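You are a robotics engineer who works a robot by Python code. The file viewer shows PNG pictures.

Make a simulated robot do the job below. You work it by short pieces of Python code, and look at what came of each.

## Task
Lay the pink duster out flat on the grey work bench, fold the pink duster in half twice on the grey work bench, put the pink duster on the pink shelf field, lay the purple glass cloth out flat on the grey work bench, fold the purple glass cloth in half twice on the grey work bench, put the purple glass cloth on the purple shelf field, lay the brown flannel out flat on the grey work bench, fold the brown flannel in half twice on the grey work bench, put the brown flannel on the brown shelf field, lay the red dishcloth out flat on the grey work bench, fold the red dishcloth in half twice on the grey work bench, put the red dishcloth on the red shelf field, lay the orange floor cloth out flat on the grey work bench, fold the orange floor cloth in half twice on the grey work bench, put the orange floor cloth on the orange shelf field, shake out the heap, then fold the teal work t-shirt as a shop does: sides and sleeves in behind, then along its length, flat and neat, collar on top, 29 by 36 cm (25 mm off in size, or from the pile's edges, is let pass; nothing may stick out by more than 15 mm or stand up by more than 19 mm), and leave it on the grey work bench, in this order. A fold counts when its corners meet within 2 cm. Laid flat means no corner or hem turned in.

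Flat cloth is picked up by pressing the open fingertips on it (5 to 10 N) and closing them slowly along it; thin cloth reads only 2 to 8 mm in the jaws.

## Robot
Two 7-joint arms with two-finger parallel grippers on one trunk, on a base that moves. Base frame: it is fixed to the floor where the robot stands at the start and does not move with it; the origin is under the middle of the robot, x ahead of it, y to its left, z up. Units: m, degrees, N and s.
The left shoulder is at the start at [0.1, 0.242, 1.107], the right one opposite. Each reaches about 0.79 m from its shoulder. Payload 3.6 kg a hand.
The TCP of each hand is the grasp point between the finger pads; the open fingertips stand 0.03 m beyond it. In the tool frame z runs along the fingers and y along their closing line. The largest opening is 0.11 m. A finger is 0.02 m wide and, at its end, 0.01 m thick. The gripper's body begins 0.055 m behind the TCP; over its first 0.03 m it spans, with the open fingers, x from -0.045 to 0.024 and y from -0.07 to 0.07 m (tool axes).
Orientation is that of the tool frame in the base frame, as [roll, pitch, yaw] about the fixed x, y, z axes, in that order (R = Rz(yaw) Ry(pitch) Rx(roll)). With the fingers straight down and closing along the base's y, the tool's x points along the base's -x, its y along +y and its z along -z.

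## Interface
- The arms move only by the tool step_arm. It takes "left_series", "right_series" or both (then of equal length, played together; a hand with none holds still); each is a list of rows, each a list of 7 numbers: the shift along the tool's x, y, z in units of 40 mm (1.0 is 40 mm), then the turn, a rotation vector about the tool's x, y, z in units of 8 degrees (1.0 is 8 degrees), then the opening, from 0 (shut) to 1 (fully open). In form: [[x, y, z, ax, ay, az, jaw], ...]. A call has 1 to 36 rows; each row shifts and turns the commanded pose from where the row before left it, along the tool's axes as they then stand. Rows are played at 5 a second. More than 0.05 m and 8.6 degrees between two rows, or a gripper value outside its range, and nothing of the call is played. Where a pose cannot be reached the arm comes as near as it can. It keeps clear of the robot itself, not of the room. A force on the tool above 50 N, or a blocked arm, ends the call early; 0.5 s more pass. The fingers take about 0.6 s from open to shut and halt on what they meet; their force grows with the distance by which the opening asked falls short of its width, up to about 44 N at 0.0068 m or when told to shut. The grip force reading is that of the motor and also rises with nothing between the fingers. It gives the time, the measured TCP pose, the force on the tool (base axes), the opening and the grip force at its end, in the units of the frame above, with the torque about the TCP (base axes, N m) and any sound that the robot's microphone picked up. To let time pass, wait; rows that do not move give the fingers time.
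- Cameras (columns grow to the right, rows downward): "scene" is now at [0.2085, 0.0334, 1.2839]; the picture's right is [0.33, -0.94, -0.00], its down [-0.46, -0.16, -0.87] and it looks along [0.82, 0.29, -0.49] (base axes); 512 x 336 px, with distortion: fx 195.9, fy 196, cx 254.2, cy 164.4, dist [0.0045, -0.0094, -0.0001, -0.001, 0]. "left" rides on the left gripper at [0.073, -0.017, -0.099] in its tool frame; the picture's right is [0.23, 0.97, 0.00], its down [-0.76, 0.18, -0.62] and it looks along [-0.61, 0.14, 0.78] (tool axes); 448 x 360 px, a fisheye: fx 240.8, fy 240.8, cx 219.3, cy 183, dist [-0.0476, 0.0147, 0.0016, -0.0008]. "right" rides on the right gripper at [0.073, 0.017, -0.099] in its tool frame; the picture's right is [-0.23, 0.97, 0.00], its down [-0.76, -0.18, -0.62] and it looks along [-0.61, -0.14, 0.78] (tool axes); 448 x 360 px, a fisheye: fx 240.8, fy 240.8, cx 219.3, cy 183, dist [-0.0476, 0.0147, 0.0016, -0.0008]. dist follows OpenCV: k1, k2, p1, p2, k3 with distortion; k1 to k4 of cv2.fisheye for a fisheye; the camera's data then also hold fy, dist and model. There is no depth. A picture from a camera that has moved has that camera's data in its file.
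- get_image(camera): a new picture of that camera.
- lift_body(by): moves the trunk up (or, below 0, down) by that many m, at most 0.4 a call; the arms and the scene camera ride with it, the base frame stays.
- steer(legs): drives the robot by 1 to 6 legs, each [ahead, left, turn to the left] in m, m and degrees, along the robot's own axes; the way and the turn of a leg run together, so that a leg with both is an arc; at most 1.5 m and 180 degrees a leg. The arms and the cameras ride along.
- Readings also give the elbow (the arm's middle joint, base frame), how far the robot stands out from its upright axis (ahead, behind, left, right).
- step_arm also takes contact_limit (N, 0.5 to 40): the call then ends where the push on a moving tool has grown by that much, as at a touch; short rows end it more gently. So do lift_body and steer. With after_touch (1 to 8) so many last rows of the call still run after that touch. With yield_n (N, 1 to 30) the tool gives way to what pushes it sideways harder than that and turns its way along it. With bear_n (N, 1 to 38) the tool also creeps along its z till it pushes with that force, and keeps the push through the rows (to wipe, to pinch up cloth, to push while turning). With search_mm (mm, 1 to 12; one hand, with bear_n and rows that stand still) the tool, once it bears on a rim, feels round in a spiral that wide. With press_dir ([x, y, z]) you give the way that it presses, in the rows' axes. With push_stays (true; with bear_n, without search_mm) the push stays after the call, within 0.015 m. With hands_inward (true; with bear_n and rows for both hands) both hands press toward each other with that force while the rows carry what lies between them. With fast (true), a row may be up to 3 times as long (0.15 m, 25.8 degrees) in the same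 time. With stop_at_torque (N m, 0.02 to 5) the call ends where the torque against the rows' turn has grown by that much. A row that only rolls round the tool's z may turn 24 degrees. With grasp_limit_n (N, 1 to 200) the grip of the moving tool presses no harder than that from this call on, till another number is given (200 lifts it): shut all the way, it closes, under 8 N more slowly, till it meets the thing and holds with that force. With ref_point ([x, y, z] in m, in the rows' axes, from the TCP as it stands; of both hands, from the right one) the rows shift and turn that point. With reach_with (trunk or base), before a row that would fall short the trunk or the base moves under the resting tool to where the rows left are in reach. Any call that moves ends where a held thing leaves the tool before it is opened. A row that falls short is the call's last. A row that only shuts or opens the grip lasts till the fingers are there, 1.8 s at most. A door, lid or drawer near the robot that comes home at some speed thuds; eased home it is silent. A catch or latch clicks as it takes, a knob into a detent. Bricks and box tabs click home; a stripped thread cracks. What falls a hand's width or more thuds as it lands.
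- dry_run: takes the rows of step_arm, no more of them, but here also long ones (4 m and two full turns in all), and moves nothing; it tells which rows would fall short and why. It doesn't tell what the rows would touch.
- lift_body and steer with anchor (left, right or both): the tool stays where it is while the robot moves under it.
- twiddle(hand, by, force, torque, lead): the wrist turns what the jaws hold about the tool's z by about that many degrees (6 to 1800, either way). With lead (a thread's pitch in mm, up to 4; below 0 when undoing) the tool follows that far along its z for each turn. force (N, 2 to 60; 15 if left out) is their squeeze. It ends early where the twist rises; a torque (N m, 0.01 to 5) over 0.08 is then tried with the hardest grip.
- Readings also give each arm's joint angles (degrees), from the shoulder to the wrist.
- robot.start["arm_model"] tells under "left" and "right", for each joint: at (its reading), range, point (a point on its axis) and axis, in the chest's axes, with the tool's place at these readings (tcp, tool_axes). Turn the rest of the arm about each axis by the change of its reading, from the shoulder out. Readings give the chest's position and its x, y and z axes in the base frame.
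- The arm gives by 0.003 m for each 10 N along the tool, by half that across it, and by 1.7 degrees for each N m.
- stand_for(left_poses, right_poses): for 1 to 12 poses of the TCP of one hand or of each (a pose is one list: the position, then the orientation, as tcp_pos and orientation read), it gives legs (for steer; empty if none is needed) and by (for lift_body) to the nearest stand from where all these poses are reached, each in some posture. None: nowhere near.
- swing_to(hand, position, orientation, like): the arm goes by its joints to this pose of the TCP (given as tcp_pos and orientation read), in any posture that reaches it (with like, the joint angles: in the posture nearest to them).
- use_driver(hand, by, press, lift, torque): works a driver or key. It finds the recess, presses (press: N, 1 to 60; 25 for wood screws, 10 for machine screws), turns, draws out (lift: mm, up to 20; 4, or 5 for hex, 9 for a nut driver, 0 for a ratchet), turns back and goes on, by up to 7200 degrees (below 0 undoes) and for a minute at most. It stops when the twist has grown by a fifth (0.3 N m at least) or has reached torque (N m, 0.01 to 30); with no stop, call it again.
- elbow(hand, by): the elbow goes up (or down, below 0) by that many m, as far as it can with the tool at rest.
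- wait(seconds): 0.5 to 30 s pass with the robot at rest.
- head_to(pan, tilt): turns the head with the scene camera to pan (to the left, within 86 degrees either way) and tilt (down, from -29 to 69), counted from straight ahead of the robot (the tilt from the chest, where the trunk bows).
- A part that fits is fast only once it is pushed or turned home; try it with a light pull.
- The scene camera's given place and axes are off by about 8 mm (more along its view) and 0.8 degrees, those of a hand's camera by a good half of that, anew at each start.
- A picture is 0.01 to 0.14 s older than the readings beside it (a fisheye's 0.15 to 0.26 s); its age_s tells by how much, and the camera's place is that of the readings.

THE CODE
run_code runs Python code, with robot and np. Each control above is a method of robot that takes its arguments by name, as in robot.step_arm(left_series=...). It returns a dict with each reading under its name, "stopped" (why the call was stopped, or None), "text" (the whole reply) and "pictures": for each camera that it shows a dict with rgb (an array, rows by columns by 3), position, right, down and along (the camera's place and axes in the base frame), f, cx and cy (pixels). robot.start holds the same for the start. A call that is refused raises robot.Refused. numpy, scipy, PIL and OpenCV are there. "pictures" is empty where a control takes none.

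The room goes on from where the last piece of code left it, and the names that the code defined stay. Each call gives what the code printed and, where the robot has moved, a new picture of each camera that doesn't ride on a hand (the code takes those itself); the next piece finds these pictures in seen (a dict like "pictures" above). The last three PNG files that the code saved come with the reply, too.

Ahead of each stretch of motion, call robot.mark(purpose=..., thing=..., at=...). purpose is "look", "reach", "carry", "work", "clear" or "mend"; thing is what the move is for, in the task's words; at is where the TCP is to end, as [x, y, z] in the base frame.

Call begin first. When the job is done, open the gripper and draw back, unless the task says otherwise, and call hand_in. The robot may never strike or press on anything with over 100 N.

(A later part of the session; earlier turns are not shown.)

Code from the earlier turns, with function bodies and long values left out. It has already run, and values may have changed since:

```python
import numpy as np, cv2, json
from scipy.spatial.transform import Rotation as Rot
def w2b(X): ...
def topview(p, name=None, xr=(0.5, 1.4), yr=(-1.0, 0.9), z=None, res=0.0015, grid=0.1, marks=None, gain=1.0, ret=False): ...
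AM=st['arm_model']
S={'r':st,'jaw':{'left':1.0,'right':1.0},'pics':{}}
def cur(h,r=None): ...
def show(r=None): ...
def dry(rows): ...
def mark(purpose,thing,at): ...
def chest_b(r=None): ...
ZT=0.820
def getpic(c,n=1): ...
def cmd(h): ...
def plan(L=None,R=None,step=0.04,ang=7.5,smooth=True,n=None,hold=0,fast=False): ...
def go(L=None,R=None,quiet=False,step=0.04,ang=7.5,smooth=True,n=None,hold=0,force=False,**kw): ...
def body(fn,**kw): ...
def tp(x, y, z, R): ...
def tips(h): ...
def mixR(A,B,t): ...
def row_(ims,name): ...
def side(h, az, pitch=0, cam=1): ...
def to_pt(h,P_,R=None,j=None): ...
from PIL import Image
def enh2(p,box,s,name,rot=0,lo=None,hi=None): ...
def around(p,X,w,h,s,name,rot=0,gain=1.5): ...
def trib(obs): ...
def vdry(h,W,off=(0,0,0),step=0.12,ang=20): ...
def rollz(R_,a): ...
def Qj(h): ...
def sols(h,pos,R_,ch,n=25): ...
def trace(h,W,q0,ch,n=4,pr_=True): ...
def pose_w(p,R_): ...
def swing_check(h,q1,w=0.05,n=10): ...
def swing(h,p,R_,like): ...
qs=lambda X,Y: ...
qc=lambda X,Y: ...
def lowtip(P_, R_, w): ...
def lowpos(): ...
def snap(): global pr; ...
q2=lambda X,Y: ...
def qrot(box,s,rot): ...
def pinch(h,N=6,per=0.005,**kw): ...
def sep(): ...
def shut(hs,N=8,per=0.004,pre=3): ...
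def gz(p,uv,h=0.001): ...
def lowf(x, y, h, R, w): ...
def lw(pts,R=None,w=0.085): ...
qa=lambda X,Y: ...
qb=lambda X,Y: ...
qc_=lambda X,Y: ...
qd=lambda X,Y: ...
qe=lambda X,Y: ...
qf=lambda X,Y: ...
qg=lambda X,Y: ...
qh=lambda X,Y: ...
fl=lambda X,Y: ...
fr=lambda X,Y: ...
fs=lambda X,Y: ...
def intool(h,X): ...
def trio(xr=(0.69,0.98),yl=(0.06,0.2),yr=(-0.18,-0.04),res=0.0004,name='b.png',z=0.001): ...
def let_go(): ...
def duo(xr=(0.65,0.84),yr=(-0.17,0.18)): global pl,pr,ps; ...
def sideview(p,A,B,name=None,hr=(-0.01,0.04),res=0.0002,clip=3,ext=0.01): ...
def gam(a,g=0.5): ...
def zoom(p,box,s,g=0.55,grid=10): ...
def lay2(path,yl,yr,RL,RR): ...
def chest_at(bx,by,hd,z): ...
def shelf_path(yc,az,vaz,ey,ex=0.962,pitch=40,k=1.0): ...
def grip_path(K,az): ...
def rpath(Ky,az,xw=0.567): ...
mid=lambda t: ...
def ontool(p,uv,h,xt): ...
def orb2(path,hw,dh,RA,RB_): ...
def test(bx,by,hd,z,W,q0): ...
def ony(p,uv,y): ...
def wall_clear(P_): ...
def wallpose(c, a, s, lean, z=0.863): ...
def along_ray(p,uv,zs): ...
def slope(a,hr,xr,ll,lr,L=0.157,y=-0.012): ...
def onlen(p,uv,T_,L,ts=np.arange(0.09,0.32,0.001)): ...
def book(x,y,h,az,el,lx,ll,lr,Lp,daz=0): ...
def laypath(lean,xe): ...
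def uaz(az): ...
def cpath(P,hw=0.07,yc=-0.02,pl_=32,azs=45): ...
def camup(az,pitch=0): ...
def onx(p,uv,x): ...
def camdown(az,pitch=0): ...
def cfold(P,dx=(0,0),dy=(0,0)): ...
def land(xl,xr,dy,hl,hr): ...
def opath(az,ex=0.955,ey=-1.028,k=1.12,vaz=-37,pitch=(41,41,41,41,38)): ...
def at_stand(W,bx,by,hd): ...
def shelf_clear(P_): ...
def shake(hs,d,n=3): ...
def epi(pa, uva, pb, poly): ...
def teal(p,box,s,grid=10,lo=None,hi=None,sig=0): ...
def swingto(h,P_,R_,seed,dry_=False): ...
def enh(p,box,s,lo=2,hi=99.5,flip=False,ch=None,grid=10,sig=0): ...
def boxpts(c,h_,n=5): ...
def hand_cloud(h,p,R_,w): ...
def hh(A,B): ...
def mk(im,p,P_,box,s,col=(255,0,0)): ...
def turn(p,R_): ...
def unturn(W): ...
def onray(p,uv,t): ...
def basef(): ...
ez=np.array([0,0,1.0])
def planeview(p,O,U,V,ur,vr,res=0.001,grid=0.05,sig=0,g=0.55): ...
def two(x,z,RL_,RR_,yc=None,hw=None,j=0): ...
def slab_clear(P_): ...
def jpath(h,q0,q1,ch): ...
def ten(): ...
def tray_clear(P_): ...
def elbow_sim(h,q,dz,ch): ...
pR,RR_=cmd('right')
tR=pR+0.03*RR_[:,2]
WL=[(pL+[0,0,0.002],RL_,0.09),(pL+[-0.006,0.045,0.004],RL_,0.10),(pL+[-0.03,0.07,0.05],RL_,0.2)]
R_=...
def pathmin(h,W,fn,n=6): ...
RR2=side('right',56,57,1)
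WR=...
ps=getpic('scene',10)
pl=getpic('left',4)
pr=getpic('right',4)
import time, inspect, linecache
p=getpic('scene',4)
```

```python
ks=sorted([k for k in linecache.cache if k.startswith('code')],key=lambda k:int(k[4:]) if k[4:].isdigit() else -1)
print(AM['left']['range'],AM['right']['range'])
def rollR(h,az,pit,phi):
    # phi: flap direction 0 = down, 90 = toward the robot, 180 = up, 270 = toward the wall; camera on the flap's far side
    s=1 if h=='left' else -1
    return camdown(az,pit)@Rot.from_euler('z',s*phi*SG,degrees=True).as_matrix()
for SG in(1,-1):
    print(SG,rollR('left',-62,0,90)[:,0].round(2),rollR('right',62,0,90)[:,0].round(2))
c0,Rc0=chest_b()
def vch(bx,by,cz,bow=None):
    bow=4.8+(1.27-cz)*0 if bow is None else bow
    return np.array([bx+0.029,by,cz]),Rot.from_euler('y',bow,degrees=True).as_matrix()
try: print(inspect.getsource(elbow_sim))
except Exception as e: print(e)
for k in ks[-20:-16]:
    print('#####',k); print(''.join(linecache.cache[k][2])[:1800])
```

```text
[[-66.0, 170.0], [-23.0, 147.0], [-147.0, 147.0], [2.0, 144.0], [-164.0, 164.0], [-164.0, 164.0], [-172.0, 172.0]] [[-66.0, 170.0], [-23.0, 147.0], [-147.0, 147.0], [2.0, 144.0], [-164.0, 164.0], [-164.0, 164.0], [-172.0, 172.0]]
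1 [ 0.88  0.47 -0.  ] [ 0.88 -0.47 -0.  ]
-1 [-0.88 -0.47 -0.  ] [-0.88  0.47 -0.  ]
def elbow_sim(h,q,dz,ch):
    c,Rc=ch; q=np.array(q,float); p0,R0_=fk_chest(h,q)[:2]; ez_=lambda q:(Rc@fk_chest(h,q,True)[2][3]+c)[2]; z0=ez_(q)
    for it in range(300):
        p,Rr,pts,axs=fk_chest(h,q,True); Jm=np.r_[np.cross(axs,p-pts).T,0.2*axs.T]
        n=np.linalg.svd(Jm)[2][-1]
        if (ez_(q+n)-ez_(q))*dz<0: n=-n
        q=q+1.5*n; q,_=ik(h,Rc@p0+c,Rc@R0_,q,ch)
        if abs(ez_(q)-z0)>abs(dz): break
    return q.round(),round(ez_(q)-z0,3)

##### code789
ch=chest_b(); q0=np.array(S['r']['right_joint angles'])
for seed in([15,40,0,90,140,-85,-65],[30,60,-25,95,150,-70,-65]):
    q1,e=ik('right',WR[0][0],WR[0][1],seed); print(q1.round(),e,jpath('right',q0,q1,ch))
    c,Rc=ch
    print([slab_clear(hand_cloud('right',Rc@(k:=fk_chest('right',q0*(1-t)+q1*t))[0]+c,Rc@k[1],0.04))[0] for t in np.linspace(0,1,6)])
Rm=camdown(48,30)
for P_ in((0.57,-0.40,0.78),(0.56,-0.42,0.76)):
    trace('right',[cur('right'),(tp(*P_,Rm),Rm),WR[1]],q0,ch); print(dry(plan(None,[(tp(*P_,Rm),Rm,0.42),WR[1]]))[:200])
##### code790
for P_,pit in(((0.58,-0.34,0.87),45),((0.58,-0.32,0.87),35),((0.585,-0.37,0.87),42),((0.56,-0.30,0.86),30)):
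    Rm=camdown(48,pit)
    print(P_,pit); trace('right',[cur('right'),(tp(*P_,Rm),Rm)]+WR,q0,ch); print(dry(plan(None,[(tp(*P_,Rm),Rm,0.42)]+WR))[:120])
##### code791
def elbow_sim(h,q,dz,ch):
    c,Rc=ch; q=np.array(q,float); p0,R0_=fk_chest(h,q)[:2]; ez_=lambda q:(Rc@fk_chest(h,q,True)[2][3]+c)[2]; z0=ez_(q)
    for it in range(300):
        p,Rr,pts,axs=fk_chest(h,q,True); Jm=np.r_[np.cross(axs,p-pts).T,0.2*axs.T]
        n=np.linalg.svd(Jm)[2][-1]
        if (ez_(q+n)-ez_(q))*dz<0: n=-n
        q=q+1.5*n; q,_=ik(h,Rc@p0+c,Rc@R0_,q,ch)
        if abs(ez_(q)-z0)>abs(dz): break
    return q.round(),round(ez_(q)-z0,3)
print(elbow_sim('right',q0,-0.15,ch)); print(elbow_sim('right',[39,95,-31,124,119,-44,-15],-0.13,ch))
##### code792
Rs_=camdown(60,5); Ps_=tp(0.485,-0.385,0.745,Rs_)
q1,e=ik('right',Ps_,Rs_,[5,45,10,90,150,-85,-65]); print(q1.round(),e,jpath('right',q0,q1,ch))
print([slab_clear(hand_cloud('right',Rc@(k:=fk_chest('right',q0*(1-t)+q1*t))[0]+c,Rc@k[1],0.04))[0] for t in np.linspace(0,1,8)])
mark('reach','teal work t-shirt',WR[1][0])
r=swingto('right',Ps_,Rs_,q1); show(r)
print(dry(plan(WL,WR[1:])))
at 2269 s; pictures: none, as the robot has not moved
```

```python
SG=-1
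def rollR(h,az,pit,phi):
    s=1 if h=='left' else -1
    return camdown(az,pit)@Rot.from_euler('z',-s*phi,degrees=True).as_matrix()
def foldpaths(off=0,azL=-62,azR=68):
    PL=[((0.625,0.25,0.645),0,0),((0.56,0.25,0.70),0,30),((0.515,0.25,0.82),5,80),((0.55,0.25,0.94),12,130),((0.665,0.25,1.0),20,175),((0.78,0.25,0.955),26,215),((0.845,0.25,0.87),30,250),((0.86,0.25,0.84),30,265)]
    PR=[((0.62,-0.245,0.76),0,0),((0.595,-0.245,0.775),3,30),((0.575,-0.245,0.825),10,80),((0.595,-0.245,0.875),22,130),((0.665,-0.245,0.915),30,175),((0.725,-0.245,0.895),35,215),((0.755,-0.245,0.855),38,250),((0.765,-0.245,0.835),38,265)]
    WL=[(tp(*P_,R_:=rollR('left',azL,pit,phi+off)),R_,0) for P_,pit,phi in PL]
    WR=[(tp(*P_,R_:=rollR('right',azR,pit,phi+off)),R_,0) for P_,pit,phi in PR]
    return WL,WR
for bx,cz,bow in((0.10,1.06,5),(0.15,1.10,5)):
  for off in(0,180):
    WL,WR=foldpaths(off); ch=vch(bx,0.0,cz,bow)
    print('base',bx,cz,'off',off)
    trace('left',WL,[10,40,0,80,150,-85,-65 if off==0 else 110],ch); trace('right',WR,[10,40,0,80,150,-85,-65 if off==0 else 110],ch)
```

```text
base 0.1 1.06 off 0
   [ 31  22  -4  32 150 -98 -90] e 0.000 elbow [0.3  0.36 0.81]
   [  7  33  -5  74 153 -79 -53] e 0.000 elbow [0.19 0.41 0.8 ]
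   [-10  60  -4 109 160 -51  -3] e 0.000 elbow [0.14 0.51 0.9 ]
   [  9  81 -12 116 161 -41  64] e 0.000 elbow [0.18 0.55 1.  ]
   [ 66  63 -46  91 142 -64 143] e 0.000 elbow [0.3  0.51 1.  ]
   [ 84  41 -65  50 149 -76 170] e 0.000 elbow [0.4  0.43 1.02]
   [ 84  18 -70   4 162 -78 170] e 0.047 elbow [0.45 0.31 1.01]
   [ 79  17 -65   4 162 -69 170] e 0.078 elbow [0.45 0.31 0.99]
   [ 23  31  -7  67 150 -89 -70] e 0.000 elbow [ 0.26 -0.4   0.81]
   [ 17  40 -12  79 152 -78 -41] e 0.000 elbow [ 0.23 -0.44  0.83]
   [ 18  59 -23  96 156 -60   9] e 0.000 elbow [ 0.21 -0.5   0.9 ]
   [ 44  70 -46 100 149 -55  74] e 0.000 elbow [ 0.24 -0.53  0.97]
   [ 71  60 -62  85 144 -68 135] e 0.000 elbow [ 0.32 -0.5   1.  ]
   [ 82  49 -74  65 148 -73 170] e 0.000 elbow [ 0.37 -0.46  1.02]
   [ 87  48 -97  64 162 -49 170] e 0.059 elbow [ 0.38 -0.45  1.02]
   [ 80  48 -92  65 162 -39 170] e 0.090 elbow [ 0.37 -0.46  1.  ]
base 0.1 1.06 off 180
   [ 31  22  -5  32 151 -98  90] e 0.000 elbow [0.3  0.36 0.81]
   [  7  33  -6  74 154 -79 126] e 0.000 elbow [0.19 0.41 0.8 ]
   [-11  62  -6 110 162 -45 170] e 0.010 elbow [0.14 0.52 0.91]
   [ -8  66 -11 141 162  24 170] e 0.144 elbow [0.15 0.53 0.93]
   [ 57   3  33  92 162 162  53] e 0.196 elbow [0.41 0.27 0.89]
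   [ 80   0  54  50 142 136  83] e 0.000 elbow [0.45 0.26 0.99]
   [ 87   6  84  21 131  99 126] e 0.028 elbow [0.45 0.3  1.02]
   [ 85   5  89  21 130  94 140] e 0.043 elbow [0.45 0.3  1.01]
   [ 23  32  -8  67 151 -88 110] e 0.000 elbow [ 0.26 -0.4   0.81]
   [ 17  41 -13  79 153 -77 138] e 0.000 elbow [ 0.23 -0.44  0.83]
   [ 19  66 -32 101 162 -44 170] e 0.029 elbow [ 0.21 -0.52  0.92]
   [ 17  71 -40 128 162  17 170] e 0.150 elbow [ 0.2  -0.53  0.95]
   [ 51   7  26  85 162 162  44] e 0.203 elbow [ 0.39 -0.29  0.87]
   [ 65   1  36  65 141 155  73] e 0.000 elbow [ 0.43 -0.26  0.92]
   [ 74  -2  54  49 131 137 107] e 0.000 elbow [ 0.45 -0.25  0.96]
   [ 76  -1  61  41 130 127 125] e 0.000 elbow [ 0.45 -0.26  0.97]
base 0.15 1.1 off 0
   [  24   21   -2   32  151 -101  -94] e 0.000 elbow [0.32 0.35 0.83]
   [ -1  31  -3  73 155 -83 -59] e 0.000 elbow [0.2  0.4  0.83]
   [-23  56   1 110 162 -53 -12] e 0.000 elbow [0.14 0.5  0.93]
   [-31  77  20 123 162 -39  54] e 0.000 elbow [0.18 0.55 1.03]
   [ 48  70 -37 104 142 -56 138] e 0.000 elbow [0.3  0.53 1.02]
   [ 74  52 -62  70 145 -65 170] e 0.000 elbow [0.4  0.47 1.03]
   [ 80  19 -66   4 162 -85 170] e 0.034 elbow [0.49 0.32 1.03]
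   [ 75  18 -62   4 162 -76 170] e 0.062 elbow [0.49 0.31 1.01]
   [ 12  31  -3  71 151 -90 -74] e 0.000 elbow [ 0.26 -0.4   0.84]
   [  6  40  -8  83 153 -78 -47] e 0.000 elbow [ 0.23 -0.44  0.86]
   [  3  60 -17 100 158 -58   0] e 0.000 elbow [ 0.22 -0.51  0.93]
   [ 27  75 -38 108 152 -47  62] e 0.000 elbow [ 0.26 -0.54  1.02]
   [ 57  67 -55  97 141 -60 131] e 0.000 elbow [ 0.32 -0.52  1.02]
   [ 72  57 -69  81 142 -65 170] e 0.000 elbow [ 0.38 -0.49  1.03]
   [  88   54 -105   76  162  -42  170] e 0.041 elbow [ 0.4  -0.48  1.07]
   [ 80  55 -99  78 162 -32 170] e 0.072 elbow [ 0.39 -0.48  1.04]
base 0.15 1.1 off 180
   [  24   22   -3   32  152 -101   86] e 0.000 elbow [0.32 0.36 0.83]
   [ -1  32  -4  73 156 -82 120] e 0.000 elbow [0.2  0.4  0.83]
   [-23  56   1 110 162 -53 168] e 0.000 elbow [0.14 0.5  0.93]
   [-29  65   1 142 162  13 170] e 0.127 elbow [0.15 0.53 0.98]
   [ 46  -1  35 107 162 162  53] e 0.183 elbow [0.42 0.25 0.88]
   [ 64  -3  44  70 146 151  78] e 0.007 elbow [0.48 0.25 0.96]
   [ 78   4  71  28 140 109 119] e 0.000 elbow [0.5  0.29 1.02]
   [ 80  14  85   5 136  89 141] e 0.013 elbow [0.48 0.35 1.03]
   [ 13  32  -4  71 151 -89 105] e 0.000 elbow [ 0.26 -0.4   0.84]
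   [  6  40  -9  83 154 -77 132] e 0.000 elbow [ 0.23 -0.44  0.86]
   [  3  64 -22 103 162 -50 170] e 0.012 elbow [ 0.22 -0.52  0.95]
   [ -1  74 -28 131 162  12 170] e 0.131 elbow [ 0.21 -0.54  1.  ]
   [ 12  43 -25 137 162  70 170] e 0.198 elbow [ 0.25 -0.45  0.87]
   [ 51   2  30  81 149 161  73] e 0.004 elbow [ 0.44 -0.27  0.9 ]
   [ 59  -5  45  68 133 152  99] e 0.000 elbow [ 0.46 -0.24  0.93]
   [ 62  -6  53  63 130 144 113] e 0.000 elbow [ 0.47 -0.23  0.94]
at 2269 s; pictures: none, as the robot has not moved
```

```python
def foldpaths(azL=-62,azR=68,pe=215,pL=38,pR=40):
    PL=[((0.625,0.25,0.645),0,0),((0.58,0.25,0.71),0,.12),((0.555,0.25,0.82),8,.33),((0.58,0.25,0.94),18,.55),((0.665,0.25,0.995),26,.74),((0.78,0.25,0.955),32,.88),((0.845,0.25,0.87),pL,.97),((0.86,0.25,0.84),pL,1)]
    PR=[((0.62,-0.245,0.76),0,0),((0.595,-0.245,0.775),3,.12),((0.575,-0.245,0.825),12,.33),((0.595,-0.245,0.875),24,.55),((0.665,-0.245,0.915),32,.74),((0.725,-0.245,0.895),37,.88),((0.755,-0.245,0.855),pR,.97),((0.765,-0.245,0.835),pR,1)]
    WL=[(tp(*P_,R_:=rollR('left',azL,pit,phi*pe)),R_,0) for P_,pit,phi in PL]
    WR=[(tp(*P_,R_:=rollR('right',azR,pit,phi*pe)),R_,0) for P_,pit,phi in PR]
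    return WL,WR
for bx,by,cz,bow,azL,azR in((0.19,0.0,1.10,5,-62,68),(0.19,0.0,1.10,5,-50,58),(0.19,0.0,1.06,8,-50,58)):
    WL,WR=foldpaths(azL,azR); ch=vch(bx,by,cz,bow)
    print('base',bx,cz,azL,azR)
    trace('left',WL,[10,40,0,80,150,-85,-65],ch); trace('right',WR,[10,40,0,80,150,-85,-65],ch)
    for h,W in(('left',WL),('right',WR)): print(h,[slab_clear(hand_cloud(h,p,R_,0.01))[0] for p,R_,j in W])
print(S['r']['text'][:1500])
```

```text
base 0.19 1.1 -62 68
   [ 12  23   0  48 152 -97 -92] e 0.000 elbow [0.3  0.36 0.82]
   [ -6  31  -1  79 154 -81 -62] e 0.000 elbow [0.22 0.4  0.83]
   [-24  57   2 112 157 -51 -17] e 0.000 elbow [0.18 0.5  0.94]
   [-52  80  41 126 157 -37  49] e 0.000 elbow [0.22 0.55 1.06]
   [-50 100  50 113 158 -41 106] e 0.000 elbow [0.31 0.55 1.13]
   [-64 121  57  89 162 -42 134] e 0.016 elbow [0.41 0.5  1.15]
   [-64 136  43  79 162 -31 151] e 0.055 elbow [0.47 0.44 1.16]
   [-64 140  38  79 162 -25 157] e 0.073 elbow [0.48 0.43 1.17]
   [  3  32   0  80 151 -88 -75] e 0.000 elbow [ 0.26 -0.41  0.83]
   [ -3  40  -3  90 153 -77 -52] e 0.000 elbow [ 0.23 -0.44  0.86]
   [-11  62  -7 109 156 -55 -10] e 0.000 elbow [ 0.23 -0.52  0.95]
   [  9  82 -25 117 154 -42  47] e 0.000 elbow [ 0.27 -0.55  1.05]
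   [ 44  72 -41 107 136 -60 121] e 0.000 elbow [ 0.33 -0.53  1.02]
   [ 58  61 -52  92 132 -69 155] e 0.000 elbow [ 0.39 -0.5   1.01]
   [ 61  55 -57  82 130 -69 170] e 0.000 elbow [ 0.41 -0.48  1.  ]
   [ 65  54 -66  77 134 -65 170] e 0.000 elbow [ 0.42 -0.48  1.01]
left [0.1146, 0.0848, 0.068, 0.1172, 0.1618, 0.1246, 0.0374, 0.0068]
right [0.016, 0.0279, 0.0475, 0.0564, 0.0825, 0.0652, 0.0228, 0.0021]
base 0.19 1.1 -50 58
   [  2  18   7  62 145 -82 -96] e 0.000 elbow [0.25 0.34 0.8 ]
   [-14  25   5  88 148 -68 -67] e 0.000 elbow [0.18 0.38 0.82]
   [-32  52   7 120 149 -35 -20] e 0.000 elbow [0.15 0.49 0.93]
   [-64  77  51 135 136 -19  62] e 0.000 elbow [0.2  0.55 1.06]
   [-62  95  64 123 125 -30 136] e 0.000 elbow [0.29 0.55 1.11]
   [-64 118  56  95 151 -29 143] e 0.000 elbow [0.4  0.5  1.14]
   [-64 137  41  81 162 -21 155] e 0.032 elbow [0.47 0.44 1.16]
   [-64 141  36  81 162 -16 162] e 0.051 elbow [0.48 0.43 1.17]
   [ -4  28   5  89 144 -75 -78] e 0.000 elbow [ 0.22 -0.39  0.82]
   [-11  37   2  98 146 -64 -55] e 0.000 elbow [ 0.2  -0.43  0.85]
   [-22  60   0 116 149 -40 -12] e 0.000 elbow [ 0.2  -0.51  0.95]
   [-21  90  -2 124 162 -21  33] e 0.000 elbow [ 0.26 -0.55  1.08]
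   [-44 108  28 115 162 -24  90] e 0.000 elbow [ 0.34 -0.53  1.15]
   [-60 118  43 101 162 -28 126] e 0.000 elbow [ 0.4  -0.51  1.15]
   [-64 126  42  94 162 -26 145] e 0.011 elbow [ 0.43 -0.48  1.15]
   [-64 129  39  93 162 -22 151] e 0.023 elbow [ 0.44 -0.47  1.15]
left [0.1205, 0.0961, 0.07, 0.1178, 0.1618, 0.1246, 0.0374, 0.0068]
right [0.016, 0.0335, 0.049, 0.0574, 0.0825, 0.0652, 0.0228, 0.0021]
base 0.19 1.06 -50 58
   [  0  20   7  75 143 -75 -90] e 0.000 elbow [0.23 0.35 0.76]
   [-14  29   7  98 146 -62 -62] e 0.000 elbow [0.16 0.39 0.79]
   [-34  56  14 126 149 -31 -16] e 0.000 elbow [0.15 0.51 0.92]
   [-64  76  63 138 130 -24  77] e 0.000 elbow [0.19 0.55 1.03]
   [-62  95  76 122 126 -38 144] e 0.000 elbow [0.29 0.55 1.07]
   [-64 116  68  95 141 -37 158] e 0.000 elbow [0.4  0.51 1.1 ]
   [-64 134  50  77 162 -32 157] e 0.011 elbow [0.46 0.45 1.11]
   [-64 137  45  76 162 -26 163] e 0.028 elbow [0.48 0.44 1.11]
   [ -3  31   6  97 142 -70 -72] e 0.000 elbow [ 0.22 -0.41  0.79]
   [-10  40   5 106 145 -60 -50] e 0.000 elbow [ 0.19 -0.45  0.82]
   [-23  65   8 121 150 -37  -9] e 0.000 elbow [ 0.2  -0.53  0.93]
   [-52  86  42 127 144 -28  58] e 0.000 elbow [ 0.24 -0.55  1.04]
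   [-47 102  46 116 142 -34 117] e 0.000 elbow [ 0.32 -0.54  1.09]
   [-51 117  44 102 156 -33 137] e 0.000 elbow [ 0.38 -0.51  1.12]
   [-59 124  46  93 162 -33 150] e 0.000 elbow [ 0.42 -0.49  1.11]
   [-64 125  48  90 162 -32 154] e 0.002 elbow [ 0.43 -0.49  1.1 ]
left [0.1205, 0.0961, 0.07, 0.1178, 0.1618, 0.1246, 0.0374, 0.0068]
right [0.016, 0.0335, 0.049, 0.0574, 0.0825, 0.0652, 0.0228, 0.0021]
clock: 2268.6
left_tcp_pos: [0.3769, 0.9257, 0.9034]
left_orientation: [-120.0, -0.3, -111.5]
left_force: [0.1, 0.4, 0.3]
left_wrist_torque: [-0.02, 0.0, 0.01]
left_grip_width: 0.0222
left_finger_force: 0.0
left_joint angles: [37.1, 42.0, -21.5, 46.3, 135.4, -87.0, 20.1]
left_elbow: [0.0879, 0.7407, 1.08]
right_tcp_pos: [0.8792, 0.3389, 0.933]
right_orientation: [147.2, -0.2, -173.8]
right_force: [-0.5, -0.8, -0.7]
right_wrist_torque: [-0.01, -0.01, 0.01]
right_grip_width: 0.0215
right_finger_force: 0.2
right_joint angles: [46.9, 55.0, -47.1, 73.2, 112.4, -73.3, 56.3]
right_elbow: [0.687, 0.0304, 1.1357]
left joints allow a turn about the tool's z of: [200.0, -160.0]
right joints allow a turn about the tool's z of: [120.0, -230.0]
trunk travel left (down, up): [-0.384, 0.379]
robot x, y, heading: [0.2245, 0.2757, 40.4]
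stands out: [0.569, 0.321, 0.591, 0.558]
chest position: [0.246, 0.2956, 1.2707]
chest axes: [[0.7583, 0.6466, -0.083], [-0.6489, 0.7609, 0.0], [0.0631, 0.0539, 0.9965]]
head pan, tilt: [-0.1, 52.0]
stops so far: 1, the hardest at 57 N
at 2269 s; pictures: none, as the robot has not moved
```

```python
mark('reach','teal work t-shirt',[0.62,0.26,0.66])
r=body('steer',legs=[[-0.24,-0.05,0]]); r=body('head_to',pan=0,tilt=45); show(r)
ps0=getpic('scene',12)
zoom(ps0,(120,110,400,290),4,0.55,grid=20).save('a.png')
planeview(ps0,np.array([0.628,0,0]),np.array([-0.02,-1.0,0]),-ez,(-0.45,0.35),(-0.87,-0.55),res=0.0007).save('b.png')
planeview(ps0,np.array([0.628,0,0]),np.array([-0.02,-1.0,0]),-ez,(-0.45,0.35),(-0.87,-0.55),res=0.0007,sig=3).save('c.png')
```

```text
t 2271.8 stopped: None
  left [0.646  0.4102 0.9028] [ 28.1  -0.1 -59.9] F [-1.  -0.4 -0.2] w 0.0222 g 0.1 q [37, 42, -22, 46, 135, -87, 20]
  right [ 0.6477 -0.3611  0.9329] [-34.2  -0.3  32.8] F [-0.1  0.8 -0.2] w 0.0215 g 0.0 q [47, 55, -47, 73, 112, -73, 56]
  base [0.108 0.015] -0.1 chest [0.139 0.015 1.269] bow 4.8 trunk [-0.384, 0.379]
at 2272 s; pictures: scene, a.png, b.png, c.png
```

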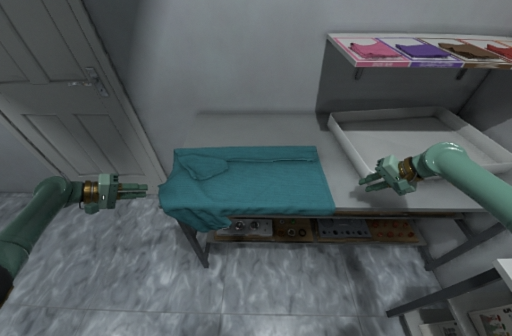

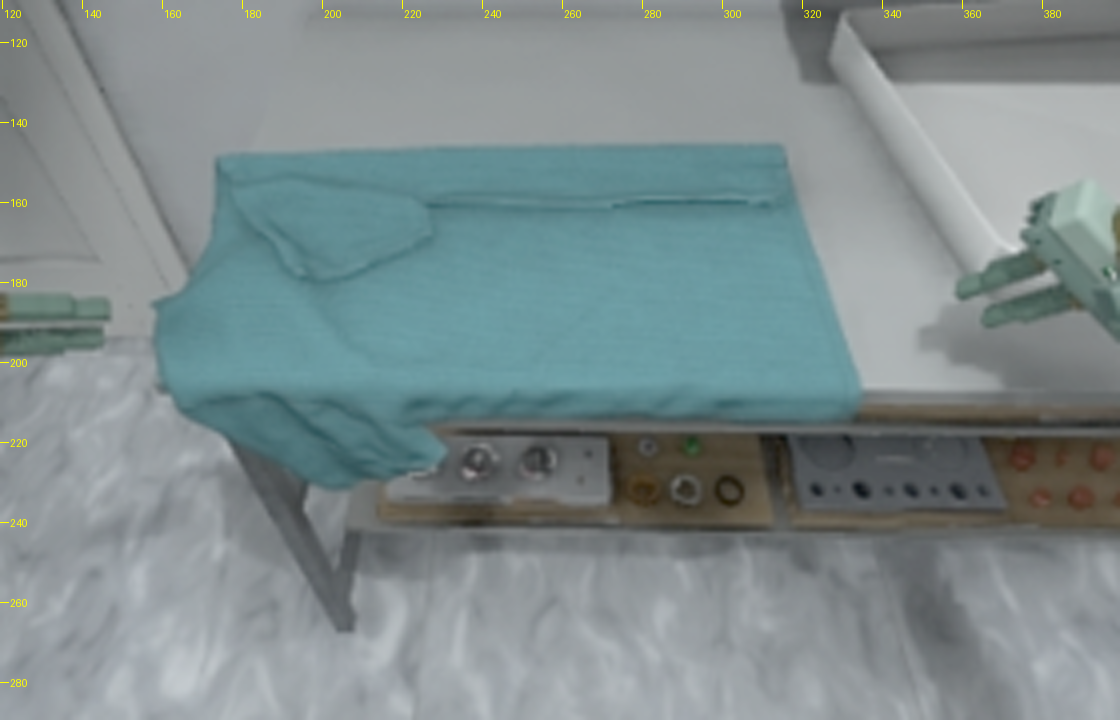

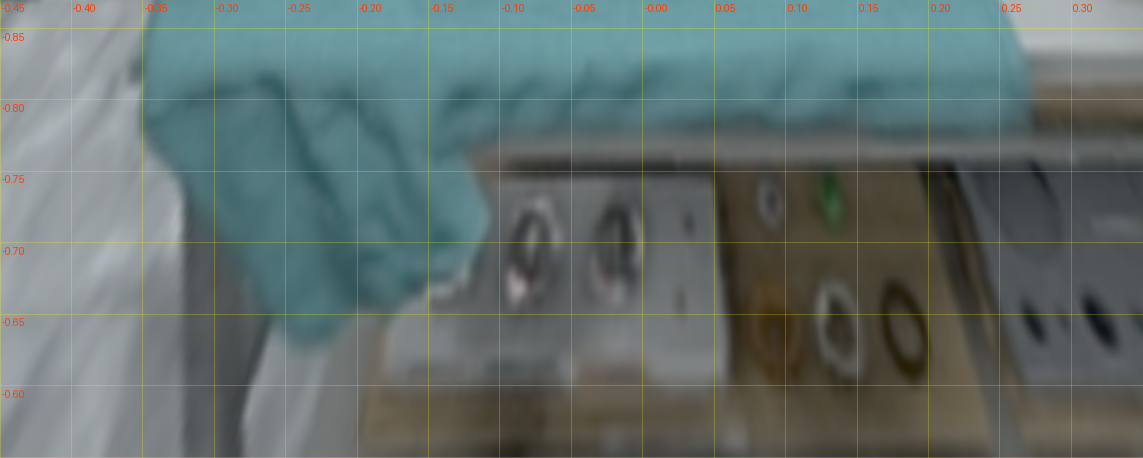

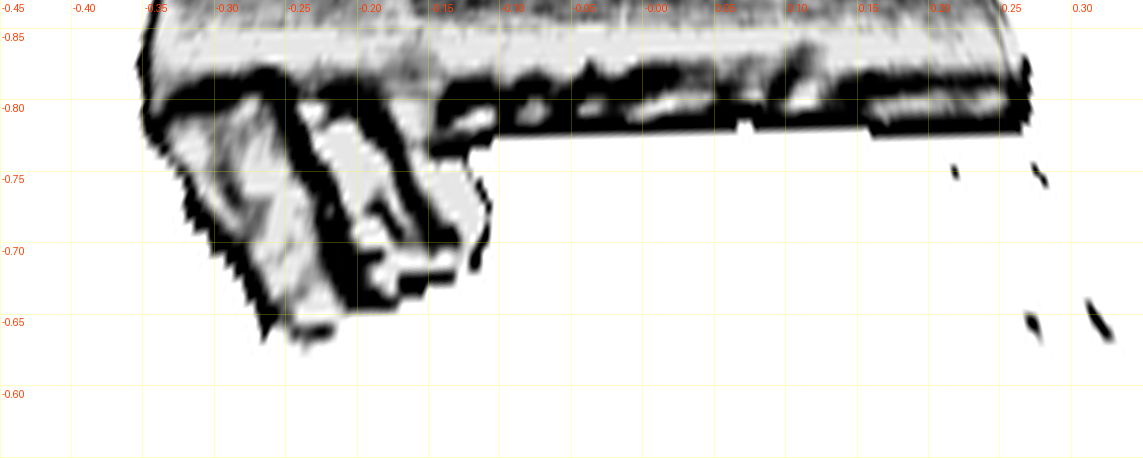

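```python
row_([zoom(p,(150,235,260,285),6,0.5,grid=10),zoom(ps0,(150,195,260,245),6,0.5,grid=10)],'a.png')
row_([zoom(p,(345,230,395,270),10,0.5,grid=10),zoom(ps0,(310,190,360,230),10,0.5,grid=10)],'b.png')
print(trib([(p,(242,260)),(ps0,(231,223))]))
print(trib([(p,(206,267)),(ps0,(203,231))]))
print(trib([(p,(371.5,252)),(ps0,(334,213))]))
pl=getpic('left',8); pr=getpic('right',8)
row_([zoom(pl,(0,0,448,360),1.8,0.5,grid=50),zoom(pr,(0,0,448,360),1.8,0.5,grid=50)],'c.png')
```

```text
(array([0.6241, 0.1074, 0.7212]), array([0.2, 0.1]))
(array([0.6127, 0.2273, 0.6777]), array([1.1, 0.9]))
(array([ 0.6284, -0.281 ,  0.7881]), array([1.5, 1.2]))
at 2272 s; pictures: a.png, b.png, c.png
```

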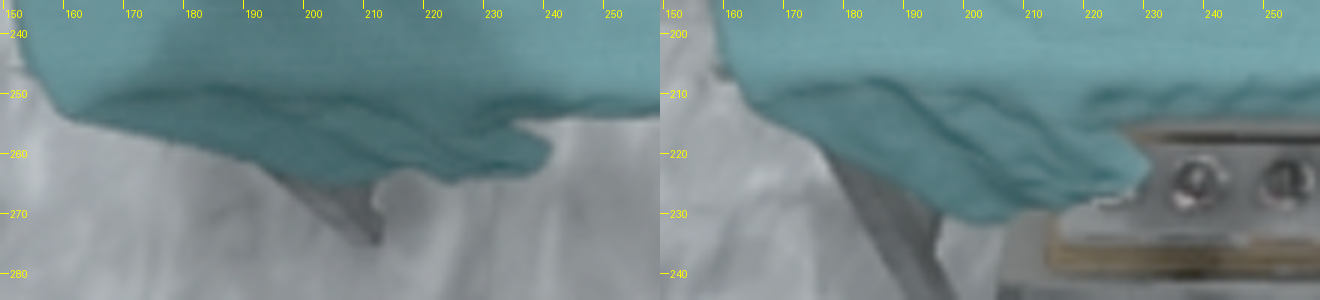

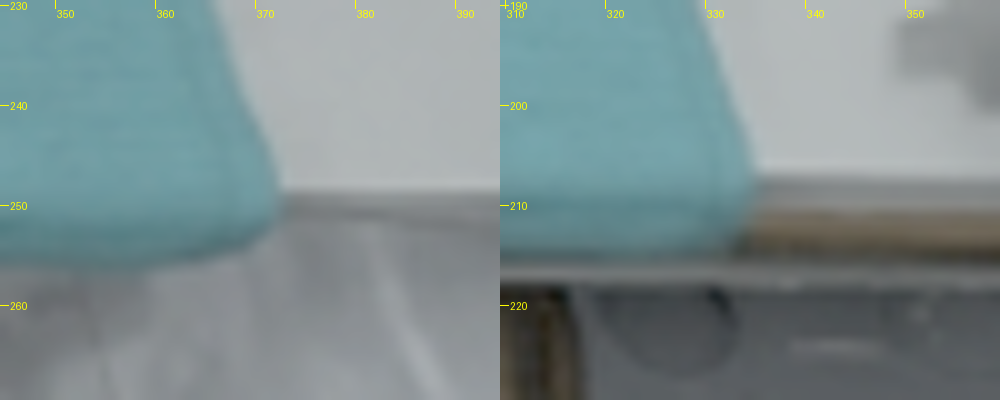

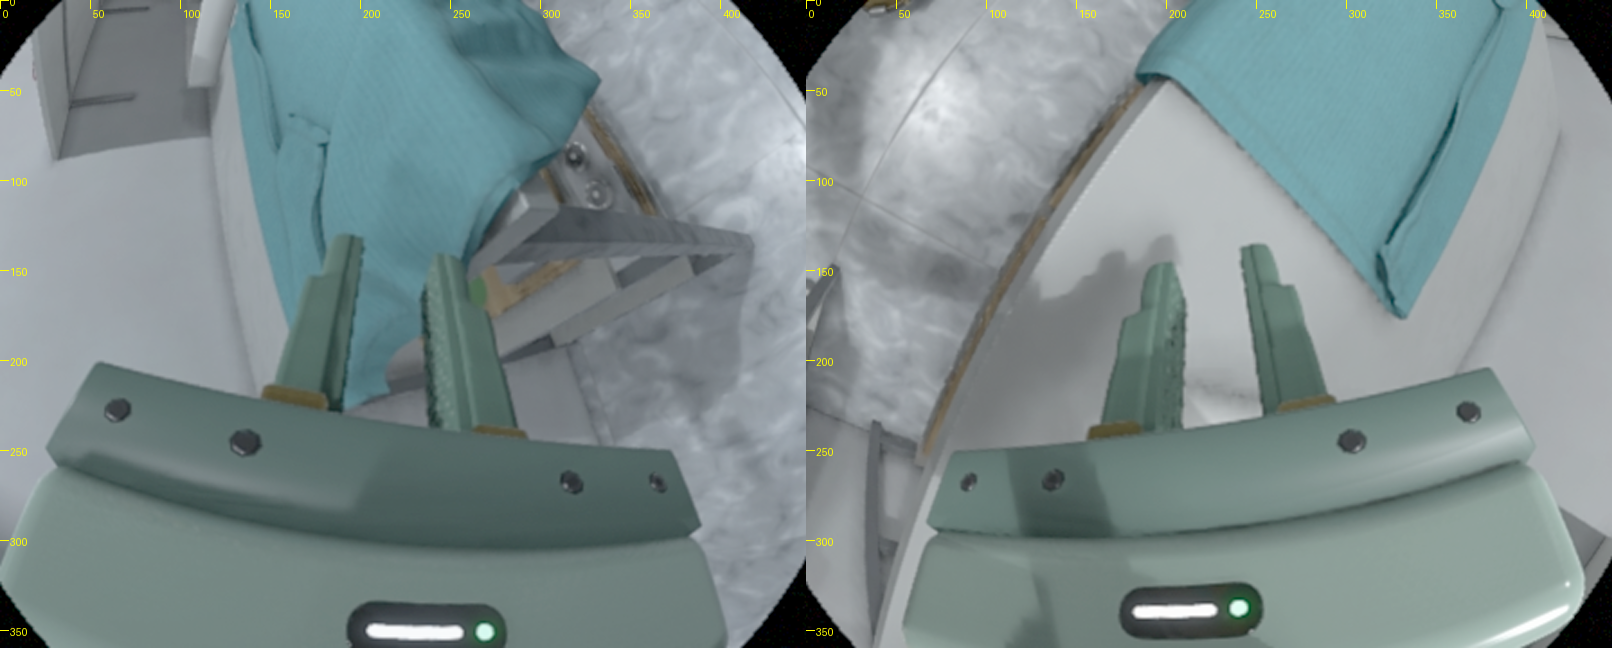

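```python
print(trib([(pl,(333,43)),(ps0,(203,231.5))]))
print(trib([(pl,(333,43)),(p,(206,265))]))
print(trib([(pl,(333,43)),(p,(206,265)),(ps0,(203,231.5))]))
print(trib([(pr,(183,43)),(ps0,(333,213.5))]))
print('edge R',gz(pr,[(200,45),(150,100),(100,175)],0).round(3))
print(trib([(pl,(300,89)),(ps0,(176,218))]), trib([(pl,(283,103)),(ps0,(164,211))]))
ch=vch(0.108,0.015,1.09,5)
RgL=rollR('left',-55,10,10); RgR=rollR('right',62,0,35)
trace('left',[(tp(0.62,0.225,0.665,RgL),RgL)],[10,40,0,80,150,-85,-65],ch)
trace('right',[(tp(0.615,-0.245,0.79,RgR),RgR)],[10,40,0,80,150,-85,-65],ch)
print(slab_clear(hand_cloud('right',tp(0.617,-0.245,0.79,RgR),RgR,0.07)),slab_clear(hand_cloud('right',tp(0.617,-0.245,0.79,RgR),RgR,0.003)))
```

```text
(array([0.627 , 0.2334, 0.6423]), array([0.6, 0.3]))
(array([0.6241, 0.2382, 0.6491]), array([0.2, 0.1]))
(array([0.6254, 0.2357, 0.6457]), array([0.2, 1. , 0.9]))
(array([ 0.6264, -0.2719,  0.7882]), array([2.1, 0.6]))
edge R [[ 0.634 -0.272  0.82 ]
 [ 0.627 -0.341  0.82 ]
 [ 0.622 -0.421  0.82 ]]
(array([0.6487, 0.32  , 0.7494]), array([13.7,  4.2])) (array([0.6438, 0.3488, 0.8034]), array([14.9,  3.7]))
   [ 13  23  -6  67 130 -67 -74] e 0.000 elbow [0.23 0.37 0.81]
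   [ 15  38 -10  75 154 -75 -42] e 0.000 elbow [ 0.23 -0.41  0.85]
(0.0205, 0.5255) (0.0096, 0.5354)
at 2272 s; pictures: none, as the robot has not moved
```

```python
RgL=rollR('left',-58,10,10); RgR=rollR('right',62,0,35)
WL=[(tp(0.578,0.315,0.85,RgL),RgL,0.36)]
WR=[(tp(0.575,-0.335,0.968,RgR),RgR,0.62)]
for h,W in(('left',WL),('right',WR)):
    print(h,pathmin(h,W,lambda P:slab_clear(P)[0]),[slab_clear(hand_cloud(h,W[0][0]-[0,0,dz],W[0][1],W[0][2]*.11))[0] for dz in(0.04,0.08,0.12,0.16,0.18)]); trace(h,[cur(h)]+W,S['r'][h+'_joint angles'],chest_b())
print(dry(plan(WL,WR)))
WL0=[(tp(0.605,0.36,0.88,R_:=mixR(cur('left')[1],RgL,0.4)),R_,0.28)]; WR0=[(tp(0.615,-0.342,0.94,R_:=mixR(cur('right')[1],RgR,0.5)),R_,0.4)]
print(pathmin('left',WL0+WL,lambda P:slab_clear(P)[0]))
```

```text
left [0.0269] [0.0302, 0.0395, 0.0719, 0.0964, 0.1091]
   [ 37  42 -22  46 135 -87  20] e 0.000 elbow [0.31 0.46 1.08]
   [ 10  27   6  62 138 -88 -69] e 0.000 elbow [0.21 0.4  1.  ]
right [0.0763] [0.0781, 0.0479, 0.0255, 0.0248, 0.0371]
   [ 47  55 -47  74 112 -73  57] e 0.000 elbow [ 0.31 -0.47  1.14]
   [  9  42   2  69 162 -93 -37] e 0.000 elbow [ 0.21 -0.44  1.04]
every row is in reach
[0.0447, 0.0376]
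at 2272 s; pictures: scene
```

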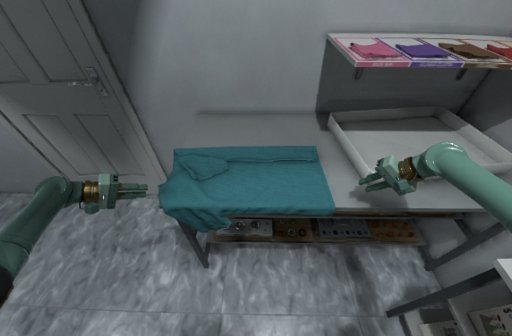

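```python
mark('reach','teal work t-shirt',tp(0.626,0.222,0.665,RgL))
r=go(L=WL0+WL,R=WR0+WR,step=0.03,quiet=True)
r=body('lift_body',by=-0.18); show(r); print(tips('left'),tips('right'))
pl=getpic('left',10); pr=getpic('right',10); ps=getpic('scene',10)
row_([zoom(pl,(0,0,448,300),1.8,0.5,grid=50),zoom(pr,(0,0,448,300),1.8,0.5,grid=50)],'c.png')
zoom(ps,(100,110,400,290),4,0.55,grid=20).save('a.png')
```

```text
t 2278.5 stopped: None
  left [0.5619 0.3397 0.6774] [-12.8  75.9 -44.1] F [-0.4 -0.2  0.1] w 0.0388 g 0.0 q [7, 26, 13, 75, 137, -89, -67]
  right [ 0.5604 -0.3627  0.7888] [-27.6  55.1  89.4] F [-0.9 -0.1  0.4] w 0.0677 g 0.1 q [6, 36, 18, 80, 157, -99, -30]
  base [0.108 0.015] -0.1 chest [0.197 0.016 1.091] bow 14.2 trunk [-0.204, 0.559]
[0.57763551 0.31475995 0.67215161] [ 0.57449894 -0.33620664  0.78862026]
at 2279 s; pictures: scene, c.png, a.png
```

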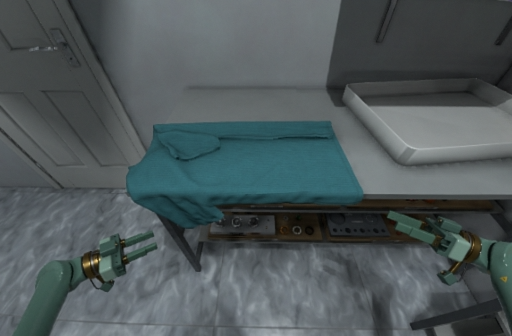

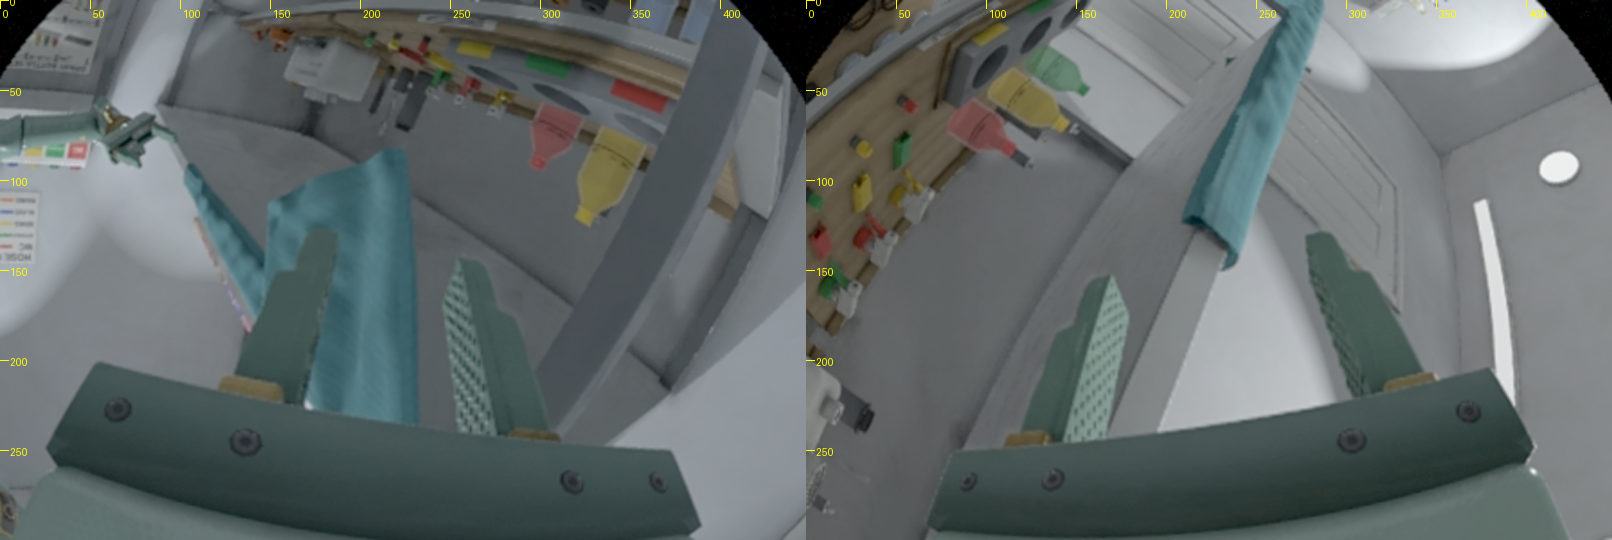

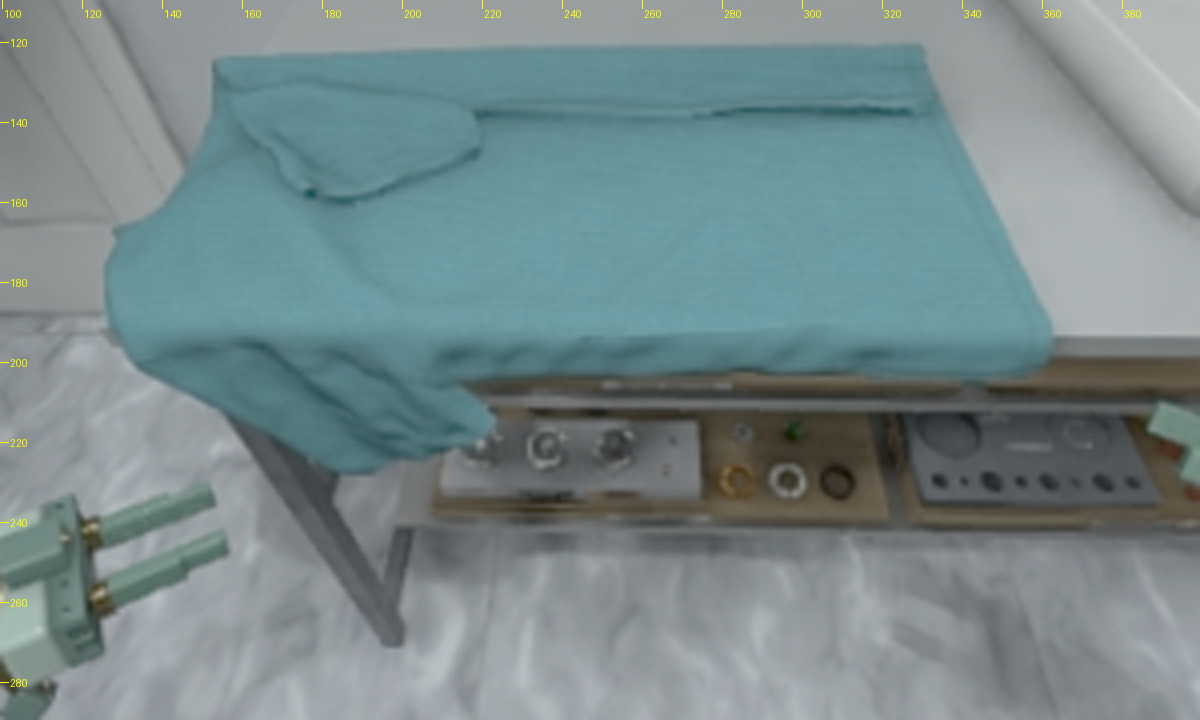

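```python
bx=(190,70,270,170)
row_([zoom(pr,bx,8,0.5,grid=10),enh(pr,bx,8,sig=3,grid=10),zoom(pl,(140,70,240,170),8,0.5,grid=10)],'a.png')
print('cuff',trib([(pl,(223,84)),(ps0,(203,231.5)),(ps,(186,227))]),trib([(pl,(223,84)),(ps,(186,227))]),trib([(pl,(223,84)),(p,(206,265))]))
for uv in((223,84),(226,100),(228,120),(229,150),(230,190)):
    print(uv,epi(pl,uv,ps,[(133,200),(145,207),(155,212),(165,218),(175,224),(186,228)]))
print('hem',trib([(pr,(210,121)),(ps,(358,202))]),trib([(pr,(210,121)),(p,(369,253))]))
for uv in((210,121),(222,130),(235,140),(238,147)): print(uv,[onray(pr,uv,t).round(3).tolist() for t in np.arange(0.16,0.24,0.02)])
print('slab bottom edge',gz(pr,[(217,130),(200,165),(180,215)],-0.02).round(3),'top edge',gz(pr,[(231,150),(215,190),(200,230)],0).round(3))
print(w2b(pr['position']))
```

```text
cuff (array([0.627 , 0.2356, 0.6425]), array([3.7, 0.7, 1.5])) (array([0.6257, 0.2379, 0.6424]), array([4.1, 1.2])) (array([0.6236, 0.2386, 0.6408]), array([2.4, 0.6]))
(223, 84) (3.5, array([0.6239, 0.2383, 0.6416]), array([186., 228.]))
(226, 100) (0.3, array([0.6246, 0.2476, 0.6527]), array([182.7, 226.8]))
(228, 120) (0.1, array([0.6241, 0.2612, 0.6673]), array([177.2, 224.8]))
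(229, 150) (0.5, array([0.6248, 0.2764, 0.6889]), array([170.5, 221.3]))
(230, 190) (0.5, array([0.6271, 0.296 , 0.7182]), array([161. , 215.6]))
hem (array([ 0.6271, -0.2709,  0.7872]), array([1.4, 0.5])) (array([ 0.6261, -0.2753,  0.7882]), array([2. , 0.6]))
(210, 121) [[0.578, -0.317, 0.772], [0.593, -0.304, 0.777], [0.607, -0.291, 0.781], [0.621, -0.277, 0.786]]
(222, 130) [[0.576, -0.318, 0.782], [0.59, -0.305, 0.787], [0.604, -0.292, 0.793], [0.618, -0.28, 0.799]]
(235, 140) [[0.573, -0.321, 0.792], [0.587, -0.308, 0.799], [0.601, -0.295, 0.806], [0.614, -0.283, 0.813]]
(238, 147) [[0.574, -0.323, 0.796], [0.587, -0.311, 0.804], [0.601, -0.299, 0.811], [0.615, -0.286, 0.819]]
slab bottom edge [[ 0.632 -0.271  0.8  ]
 [ 0.633 -0.314  0.8  ]
 [ 0.629 -0.365  0.8  ]] top edge [[ 0.627 -0.284  0.82 ]
 [ 0.628 -0.33   0.82 ]
 [ 0.627 -0.368  0.82 ]]
[ 0.46347248 -0.42178168  0.73451219]
at 2279 s; pictures: none, as the robot has not moved
```

```python
cuff_s=[(186,228),(192,227),(198,225.5),(205,224),(212,223.5),(218,221),(222,218),(223,214)]
for uv in((212,82),(203,86),(195,93),(180,97),(165,103),(150,112)):
    print(uv,epi(pl,uv,ps,cuff_s))
def slab2(P_,xe=0.629):
    d=np.maximum(0,np.stack([xe-P_[:,0],np.maximum(P_[:,2]-0.82,0.80-P_[:,2])],1)); return round(float(np.linalg.norm(d,axis=1).min()),4)
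RgR=rollR('right',64,0,35)
for T_ in((0.612,-0.243,0.798),(0.612,-0.243,0.795),(0.615,-0.243,0.793)):
    P_=tp(*T_,RgR)
    print(T_,[slab2(hand_cloud('right',P_,RgR,w)) for w in(0.075,0.05,0.04,0.03,0.02,0.01,0.003)],'corner in tool',((np.array([0.627,-0.273,0.787])-P_)@RgR).round(3),((np.array([0.624,-0.245,0.781])-P_)@RgR).round(3),'top',((np.array([0.626,-0.25,0.822])-P_)@RgR).round(3))
```

```text
(212, 82) (0.1, array([0.632 , 0.2064, 0.6444]), array([196.5, 225.9]))
(203, 86) (0.0, array([0.6297, 0.1971, 0.6525]), array([198.7, 225.4]))
(195, 93) (0.0, array([0.6236, 0.197 , 0.6625]), array([197.7, 225.6]))
(180, 97) (0.1, array([0.6213, 0.1742, 0.6754]), array([204. , 224.2]))
(165, 103) (0.1, array([0.6147, 0.1563, 0.6905]), array([208.5, 223.8]))
(150, 112) (0.0, array([0.6055, 0.1423, 0.7091]), array([211.6, 223.5]))
(0.612, -0.243, 0.798) [0.0119, 0.0081, 0.0053, 0.0025, 0.0045, 0.0025, 0.0034] corner in tool [-0.006 -0.028  0.01 ] [ 0.007 -0.019  0.033] top [-0.029  0.001  0.03 ]
(0.612, -0.243, 0.795) [0.0142, 0.0111, 0.0083, 0.0055, 0.0052, 0.0055, 0.0048] corner in tool [-0.009 -0.026  0.01 ] [ 0.005 -0.018  0.033] top [-0.031  0.003  0.03 ]
(0.615, -0.243, 0.793) [0.0133, 0.0125, 0.0103, 0.0074, 0.0048, 0.0054, 0.0054] corner in tool [-0.009 -0.023  0.008] [ 0.005 -0.014  0.032] top [-0.031  0.006  0.029]
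at 2279 s; pictures: none, as the robot has not moved
```

```python
RgL=rollR('left',-60,10,8)
WL=[to_pt('left',(0.612,0.282,0.665),RgL,0.38),to_pt('left',(0.632,0.226,0.660),RgL,0.38)]
WR=[to_pt('right',(0.602,-0.29,0.793),RgR,0.68),to_pt('right',(0.613,-0.242,0.797),RgR,0.64)]
print(pathmin('right',WR,slab2))
r=go(L=WL,R=WR,step=0.018,hold=1); print(tips('left'),tips('right'))
pl=getpic('left',8); pr=getpic('right',8)
bx=(130,60,330,250)
row_([zoom(pl,bx,4,0.5,grid=20),zoom(pr,bx,4,0.5,grid=20)],'c.png')
```

```text
[0.0203, 0.012]
t 2281.3 stopped: None
  left [0.6161 0.2517 0.6639] [-20.3  77.4 -39.3] F [-0.4  1.  -0.1] w 0.041 g 0.2 q [16, 17, 6, 71, 126, -82, -70]
  right [ 0.6003 -0.2682  0.7943] [-26.3  55.1  90.4] F [-0.2 -0.2  0.2] w 0.0705 g 0.0 q [12, 28, 10, 88, 144, -87, -28]
  base [0.108 0.015] -0.1 chest [0.197 0.016 1.091] bow 14.2 trunk [-0.204, 0.559]
[0.63080238 0.2259982  0.65883576] [ 0.61344105 -0.24126133  0.79441983]
at 2281 s; pictures: scene, c.png
```

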